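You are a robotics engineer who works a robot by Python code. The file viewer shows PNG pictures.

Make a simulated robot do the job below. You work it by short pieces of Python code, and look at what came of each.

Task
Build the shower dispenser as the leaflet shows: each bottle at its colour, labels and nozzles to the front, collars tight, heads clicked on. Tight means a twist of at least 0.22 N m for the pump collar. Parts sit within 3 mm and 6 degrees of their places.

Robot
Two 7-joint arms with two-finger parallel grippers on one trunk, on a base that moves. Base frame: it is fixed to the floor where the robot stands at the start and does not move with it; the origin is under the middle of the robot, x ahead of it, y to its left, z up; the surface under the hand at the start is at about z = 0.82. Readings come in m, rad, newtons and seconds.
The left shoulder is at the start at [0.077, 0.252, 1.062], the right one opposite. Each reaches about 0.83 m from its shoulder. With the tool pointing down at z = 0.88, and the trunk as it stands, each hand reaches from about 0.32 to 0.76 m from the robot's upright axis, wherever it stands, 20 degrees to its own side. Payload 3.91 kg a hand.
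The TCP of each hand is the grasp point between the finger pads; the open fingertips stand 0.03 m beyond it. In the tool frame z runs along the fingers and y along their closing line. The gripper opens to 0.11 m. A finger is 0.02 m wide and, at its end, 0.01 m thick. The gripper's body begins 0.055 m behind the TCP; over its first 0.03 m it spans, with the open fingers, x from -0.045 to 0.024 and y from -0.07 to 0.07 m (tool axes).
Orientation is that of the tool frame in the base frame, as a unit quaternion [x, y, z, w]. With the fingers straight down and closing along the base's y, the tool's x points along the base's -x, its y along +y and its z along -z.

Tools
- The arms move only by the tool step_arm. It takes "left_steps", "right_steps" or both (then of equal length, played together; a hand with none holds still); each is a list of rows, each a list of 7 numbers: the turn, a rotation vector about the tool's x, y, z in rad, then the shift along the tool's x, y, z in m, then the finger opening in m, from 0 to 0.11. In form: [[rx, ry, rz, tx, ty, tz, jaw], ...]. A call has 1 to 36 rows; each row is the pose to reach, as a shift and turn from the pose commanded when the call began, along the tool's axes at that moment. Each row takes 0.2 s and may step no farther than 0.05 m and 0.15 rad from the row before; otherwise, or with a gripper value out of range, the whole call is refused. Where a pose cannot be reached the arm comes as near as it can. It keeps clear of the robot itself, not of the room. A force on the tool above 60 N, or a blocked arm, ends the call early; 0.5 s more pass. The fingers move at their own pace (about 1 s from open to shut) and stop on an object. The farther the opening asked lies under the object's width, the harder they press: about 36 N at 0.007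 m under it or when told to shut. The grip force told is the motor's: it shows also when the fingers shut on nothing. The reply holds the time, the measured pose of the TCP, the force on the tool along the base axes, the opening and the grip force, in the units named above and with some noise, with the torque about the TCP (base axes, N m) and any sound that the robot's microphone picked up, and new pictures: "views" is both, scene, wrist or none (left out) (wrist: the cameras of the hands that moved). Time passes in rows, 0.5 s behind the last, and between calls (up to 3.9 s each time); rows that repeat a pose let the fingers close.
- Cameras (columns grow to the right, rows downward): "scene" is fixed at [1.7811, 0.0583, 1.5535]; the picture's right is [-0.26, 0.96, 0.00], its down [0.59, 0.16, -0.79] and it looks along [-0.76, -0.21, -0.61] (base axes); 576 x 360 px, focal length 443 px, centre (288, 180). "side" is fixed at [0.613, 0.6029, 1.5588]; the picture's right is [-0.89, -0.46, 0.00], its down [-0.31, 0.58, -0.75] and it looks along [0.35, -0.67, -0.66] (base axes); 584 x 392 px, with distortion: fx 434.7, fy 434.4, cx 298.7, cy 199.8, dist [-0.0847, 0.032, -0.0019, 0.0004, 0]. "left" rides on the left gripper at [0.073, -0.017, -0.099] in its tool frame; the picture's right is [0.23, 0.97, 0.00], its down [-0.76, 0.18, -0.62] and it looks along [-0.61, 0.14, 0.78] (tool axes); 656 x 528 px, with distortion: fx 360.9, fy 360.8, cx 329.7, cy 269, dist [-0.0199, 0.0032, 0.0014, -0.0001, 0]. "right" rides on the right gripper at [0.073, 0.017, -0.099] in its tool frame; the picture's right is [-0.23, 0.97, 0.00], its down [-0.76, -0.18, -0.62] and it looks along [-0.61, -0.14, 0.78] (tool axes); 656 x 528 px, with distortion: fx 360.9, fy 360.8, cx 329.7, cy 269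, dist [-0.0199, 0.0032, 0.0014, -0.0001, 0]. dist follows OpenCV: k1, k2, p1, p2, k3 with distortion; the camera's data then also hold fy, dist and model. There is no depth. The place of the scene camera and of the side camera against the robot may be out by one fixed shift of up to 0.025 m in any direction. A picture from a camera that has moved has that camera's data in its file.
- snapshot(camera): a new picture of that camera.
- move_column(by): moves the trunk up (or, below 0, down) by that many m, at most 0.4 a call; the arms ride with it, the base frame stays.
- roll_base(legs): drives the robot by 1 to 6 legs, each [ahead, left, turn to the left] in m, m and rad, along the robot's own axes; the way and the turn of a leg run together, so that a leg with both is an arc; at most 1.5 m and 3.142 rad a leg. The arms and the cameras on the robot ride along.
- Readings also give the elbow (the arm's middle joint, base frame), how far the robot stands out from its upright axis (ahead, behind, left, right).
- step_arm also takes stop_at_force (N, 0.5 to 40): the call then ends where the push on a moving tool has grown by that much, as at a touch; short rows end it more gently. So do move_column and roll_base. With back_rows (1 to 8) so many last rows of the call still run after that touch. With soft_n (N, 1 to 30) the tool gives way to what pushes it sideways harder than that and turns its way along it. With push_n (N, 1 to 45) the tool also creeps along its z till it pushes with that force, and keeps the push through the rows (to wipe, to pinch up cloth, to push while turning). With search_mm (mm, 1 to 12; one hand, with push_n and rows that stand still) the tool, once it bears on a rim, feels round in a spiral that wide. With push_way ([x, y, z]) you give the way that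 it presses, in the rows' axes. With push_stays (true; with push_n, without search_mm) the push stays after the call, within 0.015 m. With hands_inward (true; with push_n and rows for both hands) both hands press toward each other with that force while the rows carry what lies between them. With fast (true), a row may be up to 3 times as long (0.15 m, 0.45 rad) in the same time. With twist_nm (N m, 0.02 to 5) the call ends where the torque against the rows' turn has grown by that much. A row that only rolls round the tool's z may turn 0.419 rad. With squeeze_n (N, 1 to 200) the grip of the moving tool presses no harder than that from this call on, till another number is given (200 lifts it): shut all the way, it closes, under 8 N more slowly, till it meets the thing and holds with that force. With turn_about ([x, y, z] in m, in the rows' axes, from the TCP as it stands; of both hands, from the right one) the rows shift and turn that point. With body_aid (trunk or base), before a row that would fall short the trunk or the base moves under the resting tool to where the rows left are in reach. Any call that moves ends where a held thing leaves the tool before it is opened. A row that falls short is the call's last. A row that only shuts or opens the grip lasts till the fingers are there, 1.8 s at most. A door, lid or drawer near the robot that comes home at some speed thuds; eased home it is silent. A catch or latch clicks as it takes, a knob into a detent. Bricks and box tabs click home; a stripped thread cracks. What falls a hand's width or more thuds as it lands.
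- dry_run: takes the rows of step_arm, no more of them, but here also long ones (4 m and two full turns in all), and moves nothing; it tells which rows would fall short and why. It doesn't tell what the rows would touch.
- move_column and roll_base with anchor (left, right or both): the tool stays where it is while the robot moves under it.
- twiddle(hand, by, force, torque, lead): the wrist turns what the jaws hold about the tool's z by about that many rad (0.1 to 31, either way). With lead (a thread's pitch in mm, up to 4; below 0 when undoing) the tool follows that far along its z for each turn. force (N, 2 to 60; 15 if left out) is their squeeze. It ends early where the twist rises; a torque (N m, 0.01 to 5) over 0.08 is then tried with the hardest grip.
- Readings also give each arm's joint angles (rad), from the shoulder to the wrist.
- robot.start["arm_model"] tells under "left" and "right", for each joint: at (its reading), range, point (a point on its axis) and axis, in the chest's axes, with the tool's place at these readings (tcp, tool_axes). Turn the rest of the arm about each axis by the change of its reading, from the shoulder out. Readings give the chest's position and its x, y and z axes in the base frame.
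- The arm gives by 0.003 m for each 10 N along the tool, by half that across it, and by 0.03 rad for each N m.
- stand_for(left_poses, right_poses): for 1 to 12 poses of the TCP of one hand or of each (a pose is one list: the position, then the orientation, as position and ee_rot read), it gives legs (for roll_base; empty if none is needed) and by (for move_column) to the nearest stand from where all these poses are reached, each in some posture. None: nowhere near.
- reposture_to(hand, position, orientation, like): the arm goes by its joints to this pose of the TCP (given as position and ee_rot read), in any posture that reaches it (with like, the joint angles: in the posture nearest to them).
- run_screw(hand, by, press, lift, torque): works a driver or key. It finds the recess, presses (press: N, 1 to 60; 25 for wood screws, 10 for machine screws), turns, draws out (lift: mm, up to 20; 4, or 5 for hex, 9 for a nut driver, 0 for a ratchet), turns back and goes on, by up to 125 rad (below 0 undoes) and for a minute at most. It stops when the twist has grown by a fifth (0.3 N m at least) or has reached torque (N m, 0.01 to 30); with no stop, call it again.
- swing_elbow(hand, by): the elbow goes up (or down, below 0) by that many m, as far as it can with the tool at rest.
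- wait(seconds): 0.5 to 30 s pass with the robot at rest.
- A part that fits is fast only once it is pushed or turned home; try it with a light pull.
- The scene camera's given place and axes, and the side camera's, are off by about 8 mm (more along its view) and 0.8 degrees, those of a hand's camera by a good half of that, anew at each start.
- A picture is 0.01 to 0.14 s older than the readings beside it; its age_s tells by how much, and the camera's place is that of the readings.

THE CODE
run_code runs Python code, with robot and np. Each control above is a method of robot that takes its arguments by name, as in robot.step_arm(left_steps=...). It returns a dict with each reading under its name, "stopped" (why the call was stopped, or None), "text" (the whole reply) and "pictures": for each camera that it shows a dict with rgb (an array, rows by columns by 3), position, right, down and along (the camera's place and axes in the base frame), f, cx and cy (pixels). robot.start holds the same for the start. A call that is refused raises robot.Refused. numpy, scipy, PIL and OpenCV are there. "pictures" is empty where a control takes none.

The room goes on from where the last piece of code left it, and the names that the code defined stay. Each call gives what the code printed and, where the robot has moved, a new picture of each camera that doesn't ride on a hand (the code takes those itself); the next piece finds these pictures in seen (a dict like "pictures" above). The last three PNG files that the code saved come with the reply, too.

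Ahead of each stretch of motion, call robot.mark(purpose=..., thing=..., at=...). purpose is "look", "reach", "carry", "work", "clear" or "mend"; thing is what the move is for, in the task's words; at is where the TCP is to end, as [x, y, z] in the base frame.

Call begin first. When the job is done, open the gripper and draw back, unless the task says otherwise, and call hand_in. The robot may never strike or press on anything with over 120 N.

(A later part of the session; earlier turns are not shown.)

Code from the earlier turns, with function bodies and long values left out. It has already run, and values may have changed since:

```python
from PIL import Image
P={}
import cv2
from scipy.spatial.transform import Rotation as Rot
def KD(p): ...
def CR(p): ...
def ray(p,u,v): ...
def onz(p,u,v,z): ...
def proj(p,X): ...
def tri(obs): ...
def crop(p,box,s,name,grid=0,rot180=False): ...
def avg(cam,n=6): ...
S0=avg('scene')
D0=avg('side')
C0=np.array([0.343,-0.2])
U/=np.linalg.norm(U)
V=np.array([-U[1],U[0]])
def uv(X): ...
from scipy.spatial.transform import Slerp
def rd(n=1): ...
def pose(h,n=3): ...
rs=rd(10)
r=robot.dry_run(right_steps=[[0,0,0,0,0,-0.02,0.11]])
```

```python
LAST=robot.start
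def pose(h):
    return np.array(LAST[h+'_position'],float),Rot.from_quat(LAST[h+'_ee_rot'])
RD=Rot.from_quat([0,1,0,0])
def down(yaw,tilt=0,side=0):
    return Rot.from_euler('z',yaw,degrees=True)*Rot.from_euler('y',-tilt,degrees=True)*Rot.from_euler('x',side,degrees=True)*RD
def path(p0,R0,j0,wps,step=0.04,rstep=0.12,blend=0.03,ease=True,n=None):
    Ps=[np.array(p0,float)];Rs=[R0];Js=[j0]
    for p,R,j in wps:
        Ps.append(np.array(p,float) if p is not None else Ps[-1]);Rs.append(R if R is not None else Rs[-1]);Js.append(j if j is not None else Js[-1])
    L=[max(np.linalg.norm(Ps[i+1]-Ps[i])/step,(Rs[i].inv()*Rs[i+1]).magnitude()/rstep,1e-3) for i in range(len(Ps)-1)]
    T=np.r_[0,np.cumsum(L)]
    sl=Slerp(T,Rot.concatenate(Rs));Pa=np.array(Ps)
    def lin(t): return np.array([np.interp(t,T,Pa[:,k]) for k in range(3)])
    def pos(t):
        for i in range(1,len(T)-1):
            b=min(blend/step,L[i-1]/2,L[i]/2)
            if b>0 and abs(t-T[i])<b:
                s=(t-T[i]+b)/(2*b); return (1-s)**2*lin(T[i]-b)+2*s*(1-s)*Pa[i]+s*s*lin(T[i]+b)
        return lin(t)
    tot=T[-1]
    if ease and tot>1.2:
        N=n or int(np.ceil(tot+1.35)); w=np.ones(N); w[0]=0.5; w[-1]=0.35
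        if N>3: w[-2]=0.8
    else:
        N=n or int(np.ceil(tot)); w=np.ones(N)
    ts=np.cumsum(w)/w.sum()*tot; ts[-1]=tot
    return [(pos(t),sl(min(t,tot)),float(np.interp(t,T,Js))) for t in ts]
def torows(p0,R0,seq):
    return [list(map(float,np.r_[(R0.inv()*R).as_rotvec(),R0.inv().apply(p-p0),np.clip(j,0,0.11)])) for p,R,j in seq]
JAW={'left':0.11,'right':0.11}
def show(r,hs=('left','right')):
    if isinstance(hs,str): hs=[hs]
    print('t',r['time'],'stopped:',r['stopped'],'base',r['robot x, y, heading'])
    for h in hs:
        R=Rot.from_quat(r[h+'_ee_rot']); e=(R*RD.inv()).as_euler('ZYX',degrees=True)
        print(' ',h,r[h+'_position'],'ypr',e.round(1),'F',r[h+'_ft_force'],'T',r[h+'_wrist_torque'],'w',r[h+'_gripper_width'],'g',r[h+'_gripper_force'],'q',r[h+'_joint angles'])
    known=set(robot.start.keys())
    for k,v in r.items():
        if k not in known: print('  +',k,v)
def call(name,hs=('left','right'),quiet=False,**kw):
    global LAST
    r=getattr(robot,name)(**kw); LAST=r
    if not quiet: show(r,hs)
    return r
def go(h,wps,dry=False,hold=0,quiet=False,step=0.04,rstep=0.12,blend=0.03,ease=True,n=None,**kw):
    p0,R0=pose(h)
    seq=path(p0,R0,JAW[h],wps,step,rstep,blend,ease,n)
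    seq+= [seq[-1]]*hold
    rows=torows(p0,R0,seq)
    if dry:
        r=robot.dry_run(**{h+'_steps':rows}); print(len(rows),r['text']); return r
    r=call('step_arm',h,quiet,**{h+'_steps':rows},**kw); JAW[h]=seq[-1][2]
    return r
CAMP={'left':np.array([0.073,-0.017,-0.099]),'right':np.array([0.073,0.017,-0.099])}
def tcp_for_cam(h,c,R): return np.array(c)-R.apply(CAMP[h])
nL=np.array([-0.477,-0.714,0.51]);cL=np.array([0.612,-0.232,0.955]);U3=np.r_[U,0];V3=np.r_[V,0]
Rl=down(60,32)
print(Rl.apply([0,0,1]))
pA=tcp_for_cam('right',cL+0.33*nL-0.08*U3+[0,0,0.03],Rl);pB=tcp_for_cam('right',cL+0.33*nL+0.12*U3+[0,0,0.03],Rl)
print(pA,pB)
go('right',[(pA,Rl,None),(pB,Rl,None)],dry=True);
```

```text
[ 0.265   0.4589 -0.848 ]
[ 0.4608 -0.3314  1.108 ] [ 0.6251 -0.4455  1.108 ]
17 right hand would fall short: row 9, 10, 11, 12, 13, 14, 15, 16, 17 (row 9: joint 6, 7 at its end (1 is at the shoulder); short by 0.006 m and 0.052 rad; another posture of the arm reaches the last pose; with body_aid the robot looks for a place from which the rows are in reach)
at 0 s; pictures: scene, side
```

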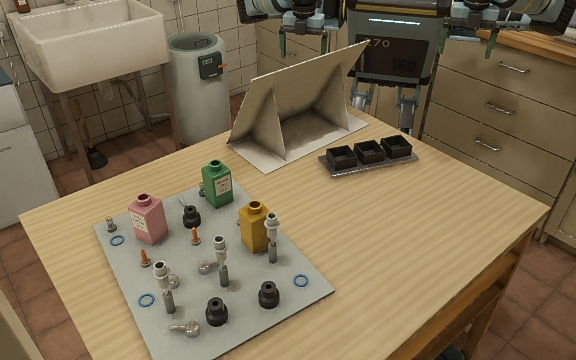

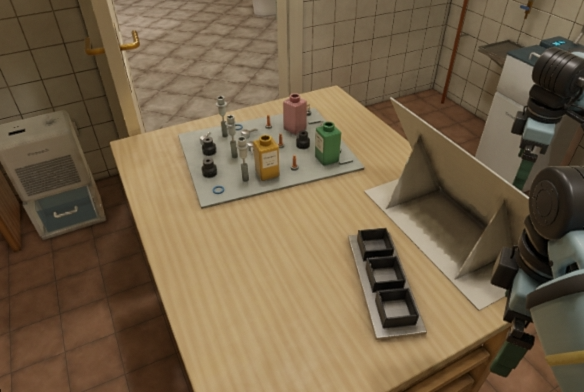

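```python
from scipy.optimize import least_squares
AM=robot.start['arm_model']
def fk_chest(h,q,pts=False):
    m=AM[h];R=np.eye(3);t=np.zeros(3);out=[];axs=[]
    for i in range(7):
        a=np.array(m['axis'][i]);a=a/np.linalg.norm(a);c=np.array(m['point'][i])
        out.append(R@c+t);axs.append(R@a)
        th=q[i]-m['at'][i];Kx=np.array([[0,-a[2],a[1]],[a[2],0,-a[0]],[-a[1],a[0],0]])
        Ri=np.eye(3)+np.sin(th)*Kx+(1-np.cos(th))*Kx@Kx
        t=t+R@(c-Ri@c);R=R@Ri
    p=R@np.array(m['tcp'])+t;Rt=R@np.array(m['tool_axes']).T
    return (p,Rt,np.array(out),np.array(axs)) if pts else (p,Rt)
def chest(r=None):
    r=r or LAST
    return np.array(r['chest position']),np.array(r['chest axes']).T
def ik(h,p,R,q0,ch=None,it=80):
    cp,cR=ch or chest();pt=cR.T@(np.array(p)-cp);Rt=cR.T@R.as_matrix()
    rg=np.array(AM[h]['range']);q=np.array(q0,float)
    for k in range(it):
        pp,RR,o,a=fk_chest(h,q,True)
        e=np.r_[pt-pp,0.3*Rot.from_matrix(Rt@RR.T).as_rotvec()]
        if np.linalg.norm(e)<1e-4: break
        J=np.vstack([np.cross(a,pp-o).T,0.3*a.T])
        act=np.ones(7)
        for _ in range(3):
            Ja=J*act;dq=Ja.T@np.linalg.solve(Ja@Ja.T+1e-4*np.eye(6),e)
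            bad=((q<=rg[:,0]+1e-6)&(dq<0))|((q>=rg[:,1]-1e-6)&(dq>0))
            if not bad.any():break
            act[bad]=0
        s=min(1,0.3/max(1e-9,abs(dq).max()));q=np.clip(q+s*dq,rg[:,0],rg[:,1])
    return q,np.linalg.norm(e)
for h in ['left','right']:
    cp,cR=chest();p,R=fk_chest(h,LAST[h+'_joint angles']);print(cR@p+cp,Rot.from_matrix(cR@R).as_quat())
CAMR={'left':np.array([[0.23,0.97,0],[-0.76,0.18,-0.62],[-0.61,0.14,0.78]]),'right':np.array([[-0.23,0.97,0],[-0.76,-0.18,-0.62],[-0.61,-0.14,0.78]])}
def simcam(h,p,R):
    c=dict(P[h]);M=R.apply(CAMR[h]);c['position']=np.array(p)+R.apply(CAMP[h]);c['right'],c['down'],c['along']=M;return c
free=np.array([(0,0),(656,0),(656,270),(600,245),(560,190),(500,155),(476,160),(478,215),(525,310),(170,365),(213,255),(190,220),(135,270),(70,368),(0,470)],np.int32)
maskR=np.zeros((528,656),np.uint8);cv2.fillPoly(maskR,[free],1)
TL=np.array([0.4635,-0.0465,1.08]);TR=np.array([0.8442,-0.2882,1.085]);BR=np.array([0.741,-0.416,0.825]);BL=BR+TL-TR
nL=np.cross(TR-TL,TL-BL);nL/=np.linalg.norm(nL);cL=(TL+BR)/2;print(nL,cL,np.linalg.norm(TR-TL),np.linalg.norm(TL-BL))
G=np.array([TL+(TR-TL)*a+(BL-TL)*b for a in np.linspace(0.02,.98,13) for b in np.linspace(0.02,.98,9)])
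def vis(p,R):
    c=simcam('right',p,R);Xc=(G-c['position'])@CR(c).T
    u=(Xc[:,0]/Xc[:,2]*361+330);v=Xc[:,1]/Xc[:,2]*361+269
    ok=(Xc[:,2]>0)&(u>=0)&(u<655)&(v>=0)&(v<527)
    ok[ok]=maskR[v[ok].astype(int),u[ok].astype(int)]>0
    d=np.linalg.norm(Xc,axis=1);cosv=((c['position']-G)@nL)/d
    return ok,d/361/np.sqrt(np.maximum(cosv,.01))*(Xc[:,2]/d)**1.5
rng=np.random.default_rng(0);res=[]
for i in range(6000):
    R=down(rng.uniform(-60,45),rng.uniform(-10,40),rng.uniform(0,50));c=cL+nL*rng.uniform(.28,.5)+U3*rng.uniform(-.2,.15)+np.array([0,0,rng.uniform(-.05,.15)])
    p=tcp_for_cam('right',c,R);ok,mm=vis(p,R)
    if ok.mean()>.85: res.append((ok.mean(),mm.mean()*1000,p,R))
res.sort(key=lambda x:-(x[0]-0.15*x[1]))
for o,m,p,R in res[:12]:
    q,e=ik('right',p,R,LAST['right_joint angles']);print(round(o,2),round(m,2),p,(R*RD.inv()).as_euler('ZYX',degrees=True).round(),round(e,4),q.round(2))
```

```text
[0.4961 0.2081 1.1033] [-0.0001  1.      0.0005 -0.0008]
[ 0.5121 -0.2422  1.0485] [ 0.0003  1.     -0.0009  0.0001]
[-0.4588 -0.7117  0.5319] [ 0.6022 -0.2312  0.9525] 0.450972704273773 0.30754362292201737
code8:49: RuntimeWarning: invalid value encountered in power
  return ok,d/361/np.sqrt(np.maximum(cosv,.01))*(Xc[:,2]/d)**1.5
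1.0 1.66 [ 0.3186 -0.4099  1.2926] [ 40. -22.   3.] 0.062 [ 2.97  1.28 -1.27  1.75 -0.92  2.01 -2.98]
0.97 1.48 [ 0.4609 -0.5237  1.2471] [ 3. -1. 44.] 0.0608 [ 2.97  1.12 -1.88  0.94 -0.63  2.01 -2.91]
0.97 1.49 [ 0.3526 -0.3871  1.2213] [-14.  -7.  42.] 0.0 [ 2.33  1.38 -0.74  1.76 -0.8   1.87 -2.08]
0.95 1.38 [ 0.4928 -0.4851  1.2415] [ 43. -22.  31.] 0.1332 [ 2.43  1.12 -0.99  1.31 -0.83  2.01 -3.  ]
0.94 1.33 [ 0.5412 -0.5202  1.1869] [ 40. -22.  35.] 0.1562 [ 2.16  1.09 -0.74  1.25 -0.96  2.01 -3.  ]
0.96 1.46 [ 0.3629 -0.4532  1.2079] [ -6. -13.  46.] 0.0 [ 2.24  1.45 -0.74  1.57 -0.77  1.93 -2.5 ]
0.97 1.58 [ 0.3777 -0.4682  1.2771] [  8. -13.  36.] 0.0419 [ 2.97  1.27 -1.5   1.36 -0.75  2.01 -2.72]
0.93 1.31 [ 0.5078 -0.5356  1.178 ] [ 33. -26.  30.] 0.1273 [ 2.07  1.16 -0.58  1.35 -1.08  2.01 -3.  ]
0.94 1.37 [ 0.3428 -0.3724  1.1704] [ 41. -30.   1.] 0.0 [ 2.31  1.43 -0.74  2.05 -1.    1.88 -2.98]
0.96 1.5 [ 0.5375 -0.5771  1.237 ] [ 31. -13.  32.] 0.1732 [ 2.6   1.13 -1.27  1.11 -0.96  2.01 -3.  ]
0.94 1.38 [ 0.5193 -0.5043  1.2225] [16. -2. 42.] 0.0836 [ 2.87  1.03 -1.85  0.95 -0.64  2.01 -3.  ]
0.94 1.39 [ 0.3729 -0.4001  1.2233] [ 27. -27.  18.] 0.0001 [ 2.55  1.29 -0.97  1.69 -0.93  2.01 -2.88]
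at 0 s; pictures: none, as the robot has not moved
```

```python
pA=np.array([0.365,-0.395,1.205]);RA=down(-14,7,43)
print(vis(pA,RA)[0].mean())
r=go('right',[(pA,RA,None)],dry=True)
if 'every row' in r['text']:
    robot.mark(purpose='look',thing='leaflet',at=list(pA))
    r=go('right',[(pA,RA,None)])
    L1=avg('right',8);print(L1['position'])
    def rect(p,name,s=3600,m=0.03):
        W=int(0.451*s);H=int(0.3075*s)
        a,b=np.meshgrid(np.linspace(-m,1+m,W),np.linspace(-m,1+m,H))
        X=TL+a[...,None]*(TR-TL)+b[...,None]*(BL-TL)
        K,D=KD(p);Xc=(X-p['position'])@CR(p).T;x=Xc[...,0]/Xc[...,2];y=Xc[...,1]/Xc[...,2];r2=x*x+y*y;f=1+D[0]*r2+D[1]*r2*r2
        im=cv2.remap(p['rgb'],(x*f*K[0,0]+K[0,2]).astype('f'),(y*f*K[1,1]+K[1,2]).astype('f'),cv2.INTER_CUBIC)
        Image.fromarray(im).save(name);return im
    Image.fromarray(L1['rgb']).save('r.png');rect(L1,'a.png');rect(P['right'],'b.png')
```

```text
0.9401709401709402
8 every row is in reach
t 2.1 stopped: None base [-0.0006, 0.0026, 0.001]
  right [0.3637, -0.3965, 1.204] ypr [-14.   -6.9  43.1] F [-0.2, 0.6, -0.5] T [-0.01, 0.0, 0.0] w 0.11 g 0.1 q [2.485, 1.442, -1.005, 1.754, -0.78, 1.803, -2.201]
  + right joints allow a turn about the tool's z of [5.236, -0.698]
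[ 0.2729 -0.4293  1.2767]
at 2 s; pictures: scene, side, r.png, a.png, b.png
```

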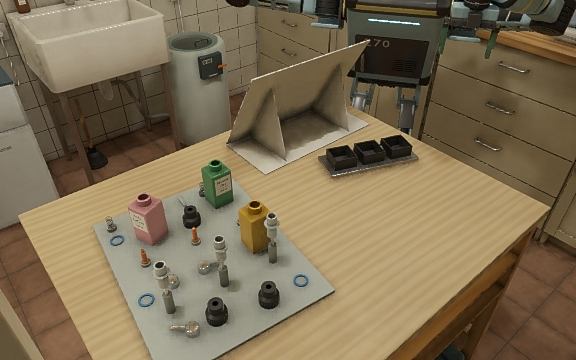

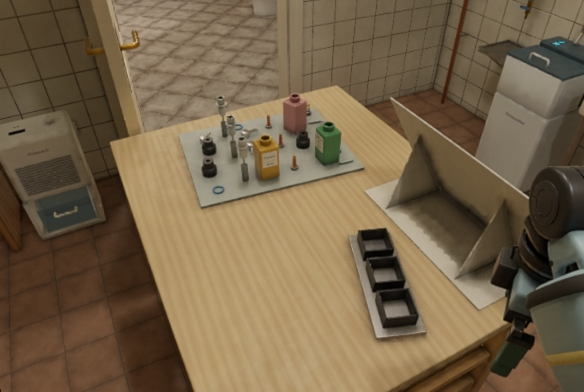

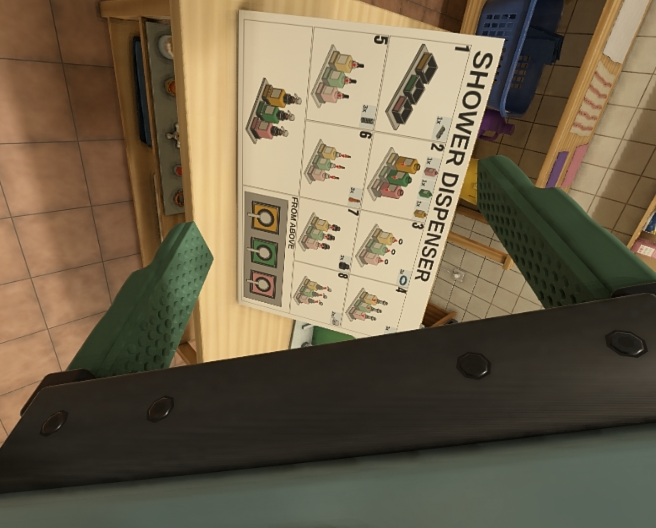

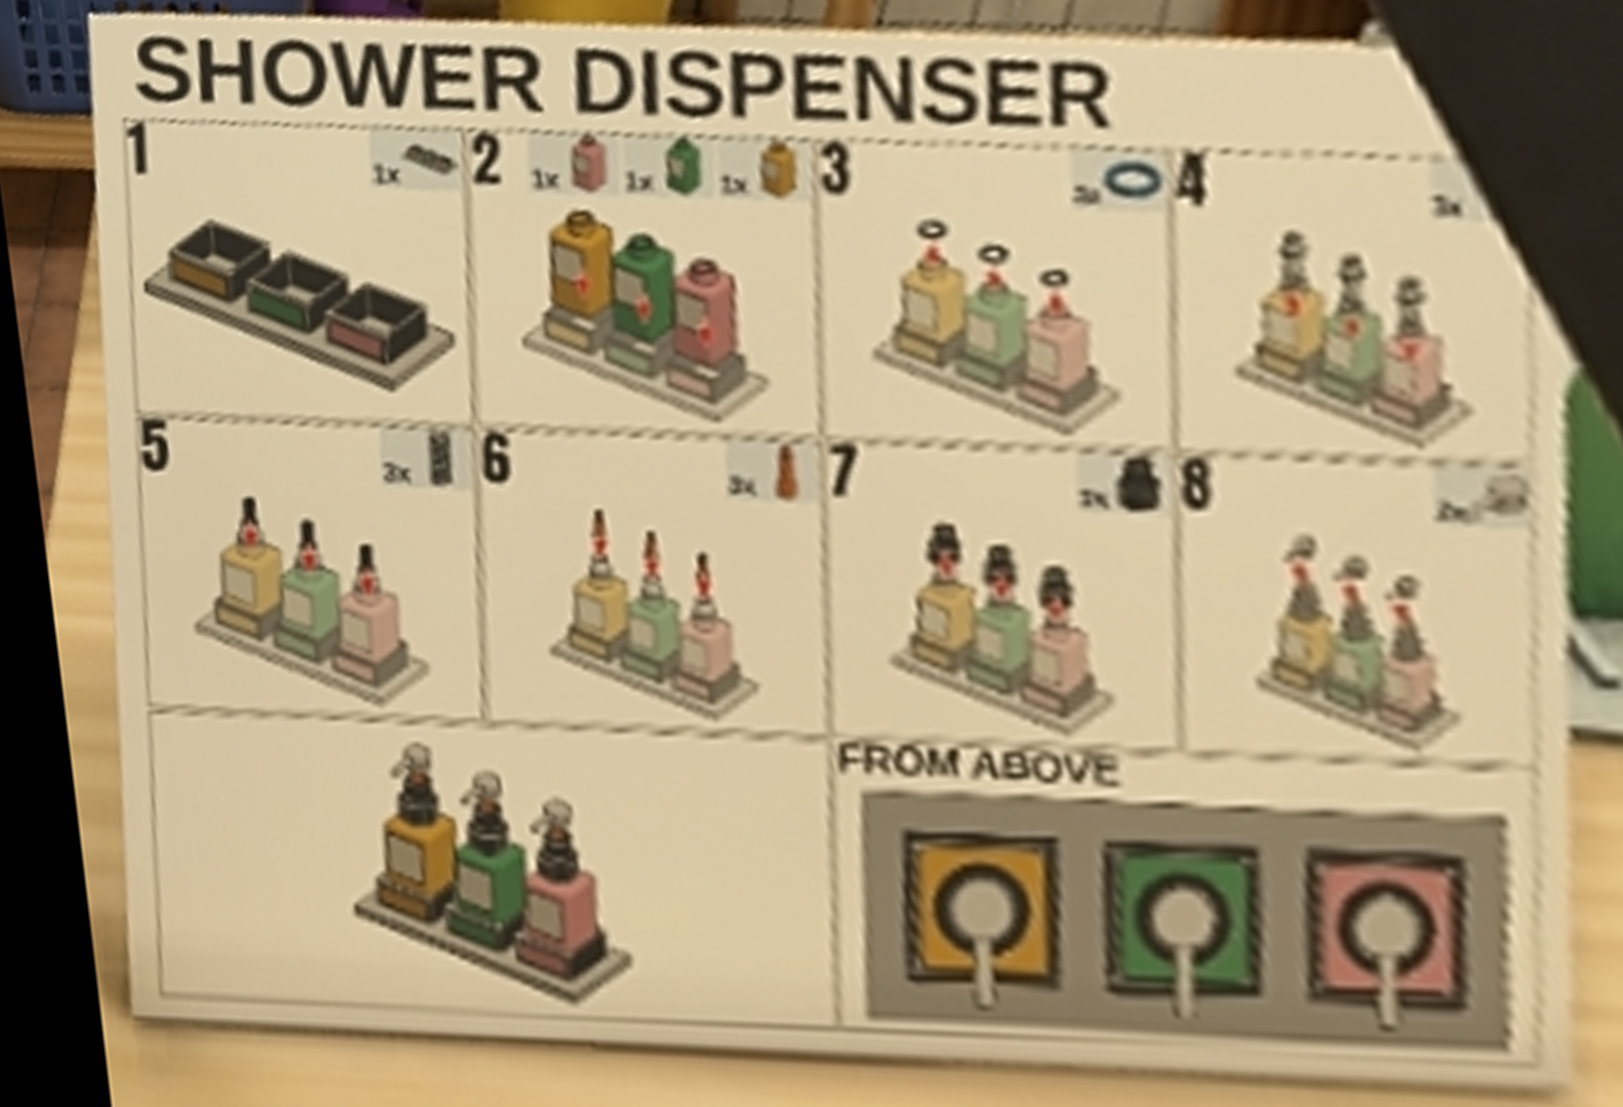

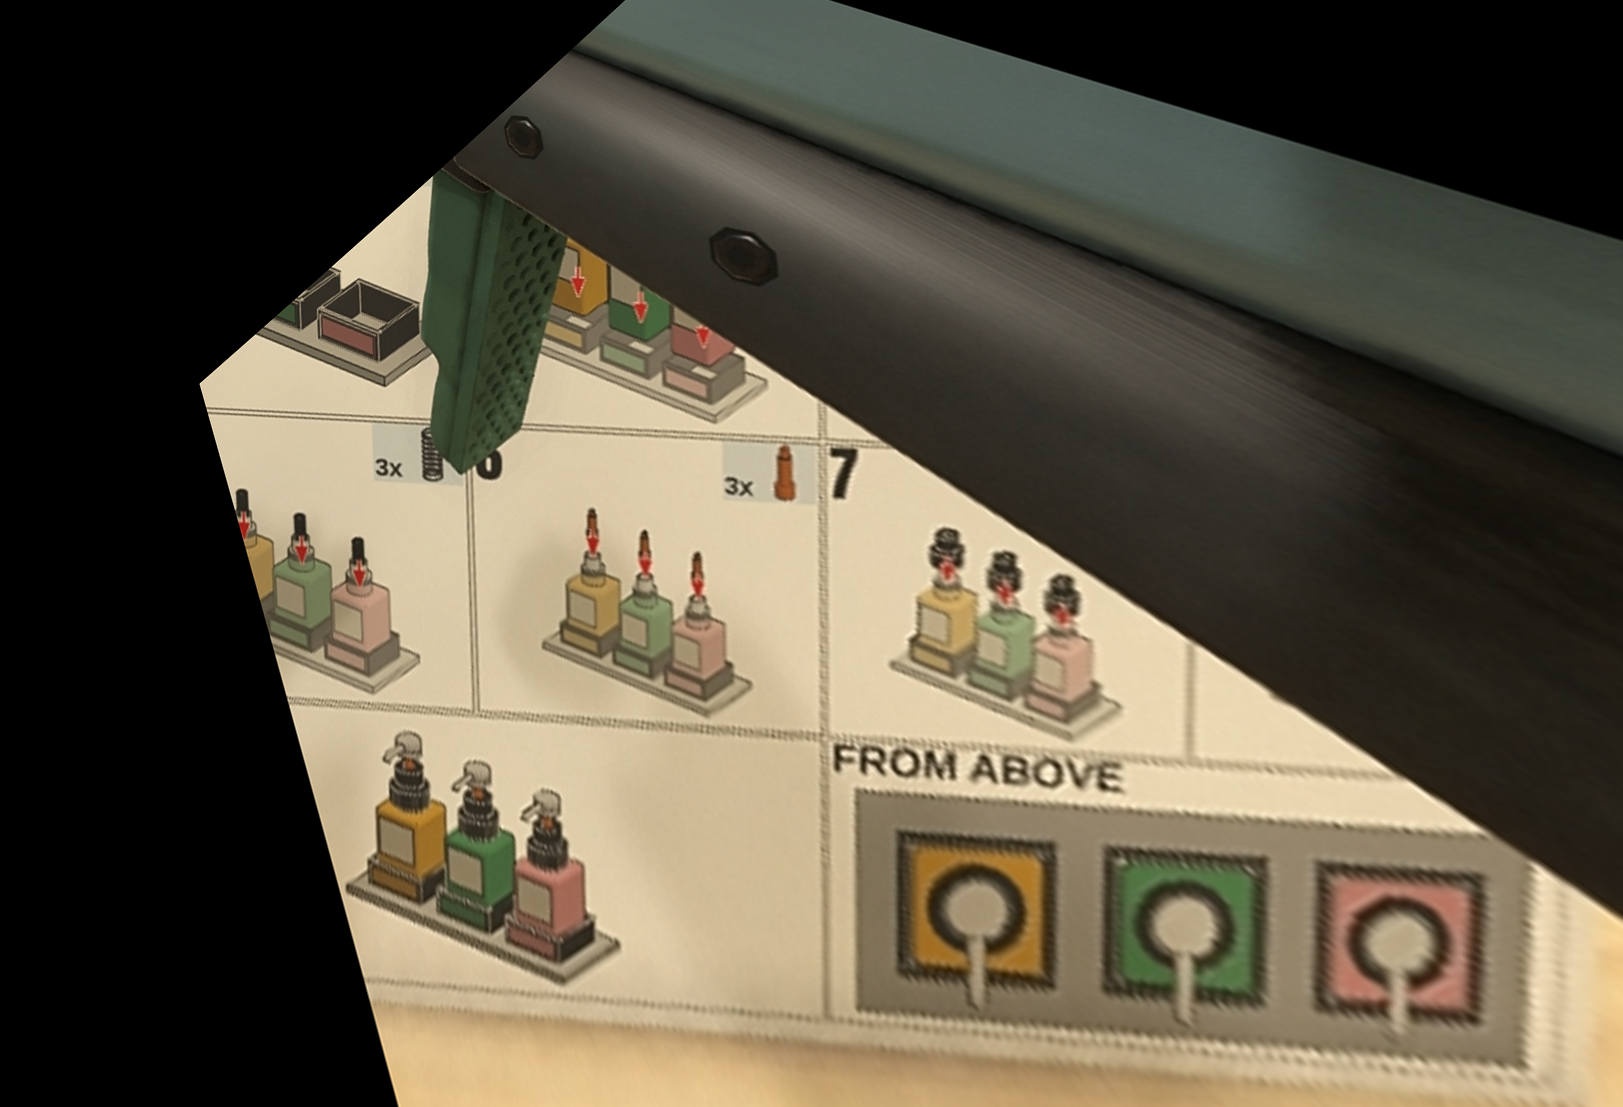

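```python
for z in [0.86,0.98]:
  for x in [0.68,0.72,0.76,0.8,0.84,0.9,1.0]:
    r=robot.stand_for(left_poses=[[x,0.25,z,0,1,0,0]]);print(x,z,r['text'][:200].replace('\n',' | '))
Lf=avg('left',4)
for n,a in {'basket':(480,100),'b2':(482,10),'shelfleg':(515,262),'wallbase':(452,235),'tableleg':(118,70),'tableleg2':(192,360)}.items():
    X=onz(L1,*a,0);print(n,X,uv(X))
for n,a in {'basket':(585,312),'b2':(640,390),'leg':(655,300),'leg2':(605,230),'wallbase':(560,292),'wallbase2':(430,338),'tleg':(380,140),'tleg2':(430,290)}.items():
    X=onz(Lf,*a,0);print(n,X,uv(X))
crop(Lf,(0,0,656,400),2,'a.png',40);crop(L1,(0,0,656,400),2,'b.png',40)
```

```text
0.68 0.86 legs: [[0.075, 0.0, 0.0]] | by: -0.1
0.72 0.86 legs: [[0.075, 0.0, 0.0], [0.0, 0.0, -0.262]] | by: 0.0
0.76 0.86 legs: [[0.075, 0.0, 0.0], [0.0, 0.0, -0.524]] | by: 0.0
0.8 0.86 legs: [[0.15, 0.15, 0.0], [0.0, 0.0, -0.262]] | by: -0.1
0.84 0.86 legs: [[0.15, 0.15, 0.0], [0.0, 0.0, -0.524]] | by: 0.0
0.9 0.86 legs: [[0.225, 0.225, 0.0], [0.0, 0.0, -0.524]] | by: 0.0
1.0 0.86 legs: [[0.225, 0.225, 0.0], [0.0, 0.0, -1.047]] | by: 0.0
0.68 0.98 legs: [[0.075, 0.0, 0.0], [0.0, 0.0, -0.262]] | by: 0.0
0.72 0.98 legs: [[0.075, 0.0, 0.0], [0.0, 0.0, -0.262]] | by: 0.0
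0.76 0.98 legs: [[0.075, 0.0, 0.0], [0.0, 0.0, -0.524]] | by: 0.0
0.8 0.98 legs: [[0.15, 0.15, 0.0], [0.0, 0.0, -0.524]] | by: 0.0
0.84 0.98 legs: [[0.15, 0.15, 0.0], [0.0, 0.0, -0.524]] | by: 0.0
0.9 0.98 legs: [[0.225, 0.225, 0.0], [0.0, 0.0, -0.524]] | by: 0.0
1.0 0.98 legs: [[0.3, 0.3, 0.0], [0.0, 0.0, -1.047]] | by: 0.0
basket [1.8835 1.7816 0.    ] [0.1353 2.5063]
b2 [1.3091 1.8007 0.    ] [-0.3474  2.1945]
shelfleg [ 5.0966  2.7713 -0.    ] [2.2103 5.1517]
wallbase [2.9175 1.3308 0.    ] [1.2418 2.7257]
tableleg [ 0.5496 -0.1576  0.    ] [0.1455 0.1526]
tableleg2 [ 1.6261 -0.7301  0.    ] [1.3563 0.2963]
basket [1.3328 1.6475 0.    ] [-0.2406  2.0821]
b2 [1.8254 2.3996 0.    ] [-0.2648  2.9808]
leg [1.1896 1.9174 0.    ] [-0.5121  2.2221]
leg2 [0.9147 1.4247 0.    ] [-0.457   1.6606]
wallbase [1.2475 1.4516 0.    ] [-0.199   1.8725]
wallbase2 [1.6725 1.0007 0.    ] [0.4073 1.7446]
tleg [0.7837 0.4479 0.    ] [-0.0075  0.7835]
tleg2 [1.3704 0.8728 0.    ] [0.2321 1.4672]
at 2 s; pictures: scene, side, a.png, b.png
```

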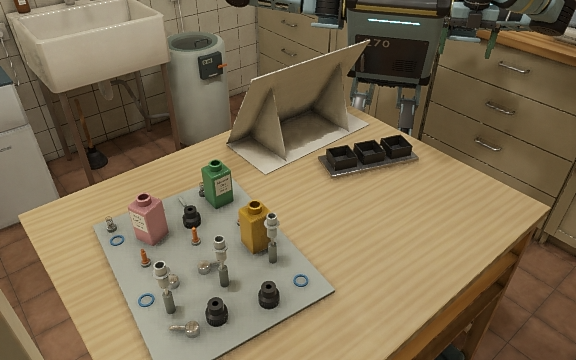

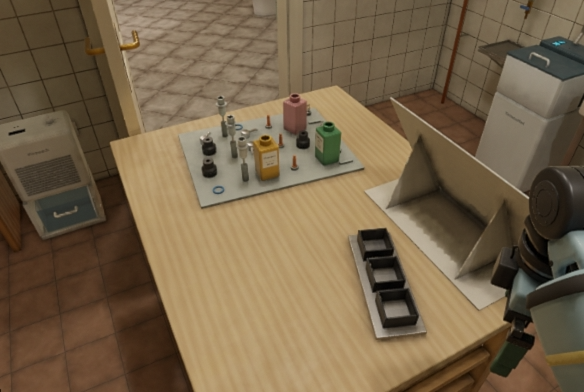

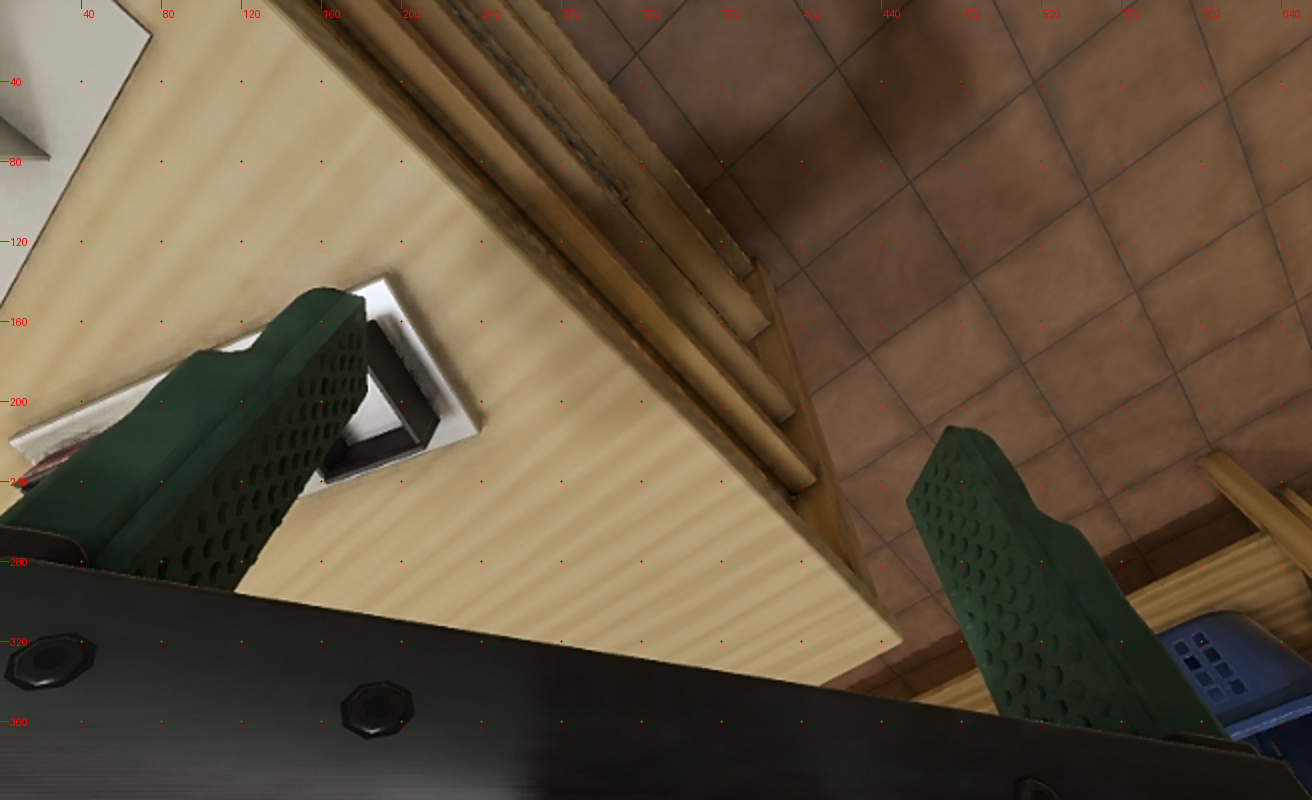

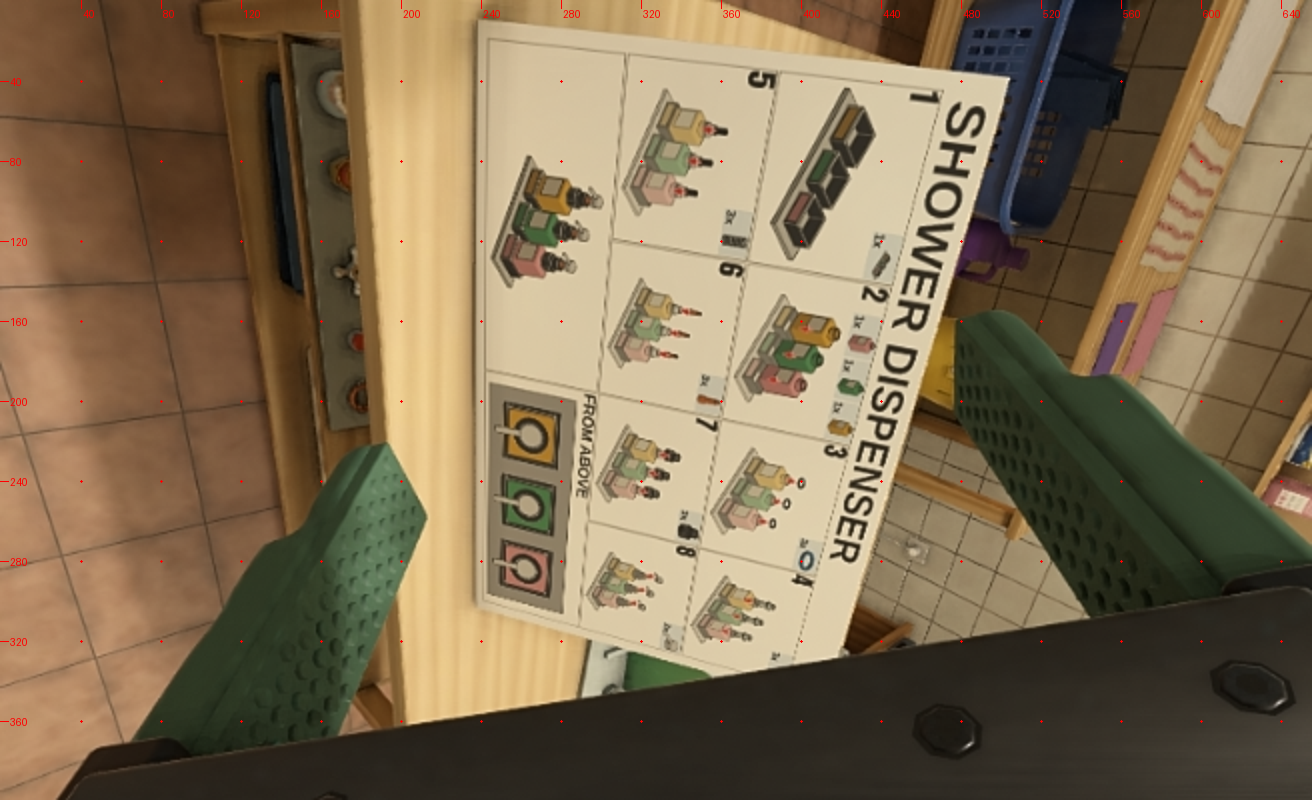

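```python
def dry1(h,wps):
    p0,R0=pose(h);seq=path(p0,R0,JAW[h],wps,0.08,0.25,0.03,False)
    return robot.dry_run(**{h+'_steps':torows(p0,R0,seq)})['text']
for z in [0.86,0.98]:
  for x in [0.70,0.72,0.74,0.77,0.8,0.85]:
    print(x,z,dry1('left',[([x,0.25,z],down(0),None)]))
for y in [0.84,0.87,0.89,0.92]:
    print(y,dry1('left',[([0.4,0.6,1.0],down(30),None),([0.08,y,0.87],down(90),None)]))
```

```text
0.7 0.86 every row is in reach
0.72 0.86 every row is in reach
0.74 0.86 left hand would fall short: row 5 (row 5: joint 7 at its end (1 is at the shoulder); short by 0.027 m and 0.0 rad; no clear posture reaches the last pose from here; it does with the base 0.1 m ahead and 0.0 to the left; it does with the tool turned by [0.0, -0.524, 0.0] rad about the base axes; with body_aid the robot looks for a place from which the rows are in reach)
0.77 0.86 left hand would fall short: row 5 (row 5: joint 7 at its end (1 is at the shoulder); short by 0.068 m and 0.0 rad; no clear posture reaches the last pose from here; it does with the base 0.1 m ahead and 0.0 to the left; with body_aid the robot looks for a place from which the rows are in reach)
0.8 0.86 left hand would fall short: row 4, 5 (row 4: joint 7 at its end (1 is at the shoulder); short by 0.028 m and 0.0 rad; no clear posture reaches the last pose from here; it does with the base 0.2 m ahead and 0.0 to the left; with body_aid the robot looks for a place from which the rows are in reach)
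0.85 0.86 left hand would fall short: row 4, 5, 6 (row 4: joint 7 at its end (1 is at the shoulder); short by 0.021 m and 0.0 rad; no clear posture reaches the last pose from here; it does with the base 0.2 m ahead and 0.0 to the left; with body_aid the robot looks for a place from which the rows are in reach)
0.7 0.98 every row is in reach
0.72 0.98 left hand would fall short: row 4 (row 4: joint 7 at its end (1 is at the shoulder); short by 0.011 m and 0.0 rad; no clear posture reaches the last pose from here; it does with the base 0.1 m ahead and 0.0 to the left; it does with the tool turned by [0.367, -0.367, 0.0] rad about the base axes; with body_aid the robot looks for a place from which the rows are in reach)
0.74 0.98 left hand would fall short: row 4 (row 4: joint 7 at its end (1 is at the shoulder); short by 0.035 m and 0.0 rad; no clear posture reaches the last pose from here; it does with the base 0.1 m ahead and 0.0 to the left; it does with the tool turned by [0.0, -0.524, 0.0] rad about the base axes; with body_aid the robot looks for a place from which the rows are in reach)
0.77 0.98 left hand would fall short: row 4 (row 4: joint 7 at its end (1 is at the shoulder); short by 0.072 m and 0.0 rad; no clear posture reaches the last pose from here; it does with the base 0.2 m ahead and 0.0 to the left; with body_aid the robot looks for a place from which the rows are in reach)
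0.8 0.98 left hand would fall short: row 4, 5 (row 4: joint 7 at its end (1 is at the shoulder); short by 0.041 m and 0.0 rad; no clear posture reaches the last pose from here; it does with the base 0.2 m ahead and 0.0 to the left; with body_aid the robot looks for a place from which the rows are in reach)
0.85 0.98 left hand would fall short: row 3, 4, 5 (row 3: joint 7 at its end (1 is at the shoulder); short by 0.009 m and 0.0 rad; no clear posture reaches the last pose from here; it does with the base 0.2 m ahead and 0.0 to the left; with body_aid the robot looks for a place from which the rows are in reach)
0.84 every row is in reach
0.87 every row is in reach
0.89 every row is in reach
0.92 left hand would fall short: row 12 (row 12: joint 7 at its end (1 is at the shoulder); short by 0.038 m and 0.087 rad; no clear posture reaches the last pose from here; it does with the base 0.0 m ahead and 0.1 to the left; it does with the tool turned by [0.524, 0.0, 0.0] rad about the base axes; with body_aid the robot looks for a place from which the rows are in reach)
at 2 s; pictures: scene, side
```

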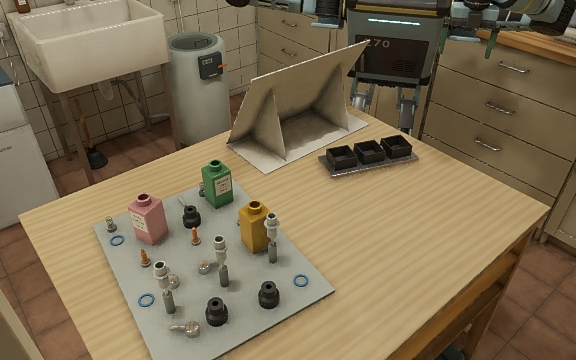

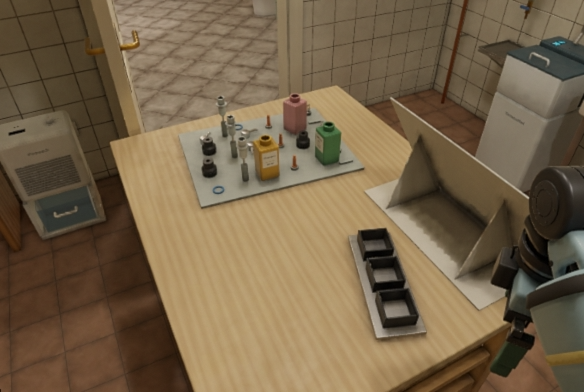

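```python
def side_pt(az,d,z,sg=1): a=np.radians(az);return [0.077+d*np.cos(a),sg*(0.252+d*np.sin(a)),z]
for az in [90,105,120,130]:
    for z in [0.98]:
        print(az,z,dry1('left',[([0.5,0.55,1.0],down(-10),None),(side_pt(75,0.58,z),down(0),None),(side_pt(az,0.6,z),down(az-90),None)]))
ZM=0.831
parts={'springA':(111,228.5),'springB':(202,193),'ringA':(116.5,240),'ringB':(146,299.5),'ringC':(300.3,280),'pistA':(145,262.5),'pistB':(195.5,241),'headA':(192,332),'headB':(173,283),'headC':(203.5,269)}
for k,a in parts.items(): X=onz(S0,*a,ZM+0.003);print(k,X,uv(X))
for k,a in {'pistC':(294,167),'key1':(308,123),'key1b':(321,121),'key2':(339,163),'key2b':(352,160.5),'springA':(308,113),'springB?':(340,151),'matB':(178,134),'matD':(363.5,167.5)}.items(): X=onz(D0,*a,ZM+0.003);print(k,X,uv(X))
for k,a in {'y':(398,311),'g':(384,277),'p':(374,246)}.items(): X=onz(D0,*a,0.845);print(k,X,uv(X))
print(uv(TL),uv(TR),uv(BL),uv(BR))
D1=avg('side',12);S1=avg('scene',12)
crop(D1,(280,85,370,175),12,'a.png',10);crop(S1,(95,165,235,255),10,'b.png',10)
```

```text
90 0.98 left hand would fall short: row 5, 6, 7, 8, 9, 10, 11, 12 (row 5: joint 6, 7 at its end (1 is at the shoulder); short by 0.056 m and 0.035 rad; another posture of the arm reaches the last pose; with body_aid the robot looks for a place from which the rows are in reach)
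105 0.98 left hand would fall short: row 5, 6, 7, 8, 9, 10, 11, 12, 13, 14 (row 5: joint 7 at its end (1 is at the shoulder); short by 0.056 m and 0.035 rad; another posture of the arm reaches the last pose; with body_aid the robot looks for a place from which the rows are in reach)
120 0.98 left hand would fall short: row 4, 5, 6, 7, 8, 9, 10, 11, 12, 13, 14, 15 (row 4: joint 7 at its end (1 is at the shoulder); short by 0.008 m and 0.0 rad; another posture of the arm reaches the last pose; with body_aid the robot looks for a place from which the rows are in reach)
130 0.98 left hand would fall short: row 5, 6, 7, 8, 9, 10, 11, 12, 13, 14, 15, 16, 17 (row 5: joint 6, 7 at its end (1 is at the shoulder); short by 0.058 m and 0.035 rad; another posture of the arm reaches the last pose; with body_aid the robot looks for a place from which the rows are in reach)
springA [ 1.1719 -0.5337  0.834 ] [0.8712 0.1986]
springB [ 0.9966 -0.3829  0.834 ] [0.6412 0.2225]
ringA [ 1.2014 -0.5007  0.834 ] [0.8766 0.2426]
ringB [ 1.3299 -0.354   0.834 ] [0.8985 0.4363]
ringC [ 1.2031 -0.0729  0.834 ] [0.634  0.5949]
pistA [ 1.2445 -0.4046  0.834 ] [0.8572 0.346 ]
pistB [ 1.1574 -0.3273  0.834 ] [0.7416 0.3599]
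headA [ 1.3726 -0.2358  0.834 ] [0.8661 0.5578]
headB [ 1.2788 -0.3215  0.834 ] [0.838  0.4339]
headC [ 1.2283 -0.2766  0.834 ] [0.7709 0.4419]
pistC [ 1.0735 -0.2484  0.834 ] [0.6277 0.3768]
key1 [ 1.144 -0.475  0.834] [0.8148 0.2309]
key1b [ 1.1126 -0.5054  0.834 ] [0.8064 0.1881]
key2 [ 0.9704 -0.3236  0.834 ] [0.5859 0.2562]
key2b [ 0.9425 -0.3518  0.834 ] [0.579  0.2173]
springA [ 1.1724 -0.5314  0.834 ] [0.8703 0.2008]
springB? [ 0.9914 -0.3791  0.834 ] [0.6348 0.2227]
matB [ 1.4721 -0.2326  0.834 ] [0.9461 0.6172]
matD [ 0.9017 -0.336   0.834 ] [0.5365 0.2069]
y [0.668  0.0814 0.845 ] [0.1065 0.4165]
g [0.7208 0.0137 0.845 ] [0.1884 0.391 ]
p [ 0.7702 -0.0597  0.845 ] [0.2709 0.3589]
[0.0114 0.1948] [0.462  0.2134] [-0.0004  0.031 ] [0.4501 0.0496]
at 2 s; pictures: scene, side, a.png, b.png
```

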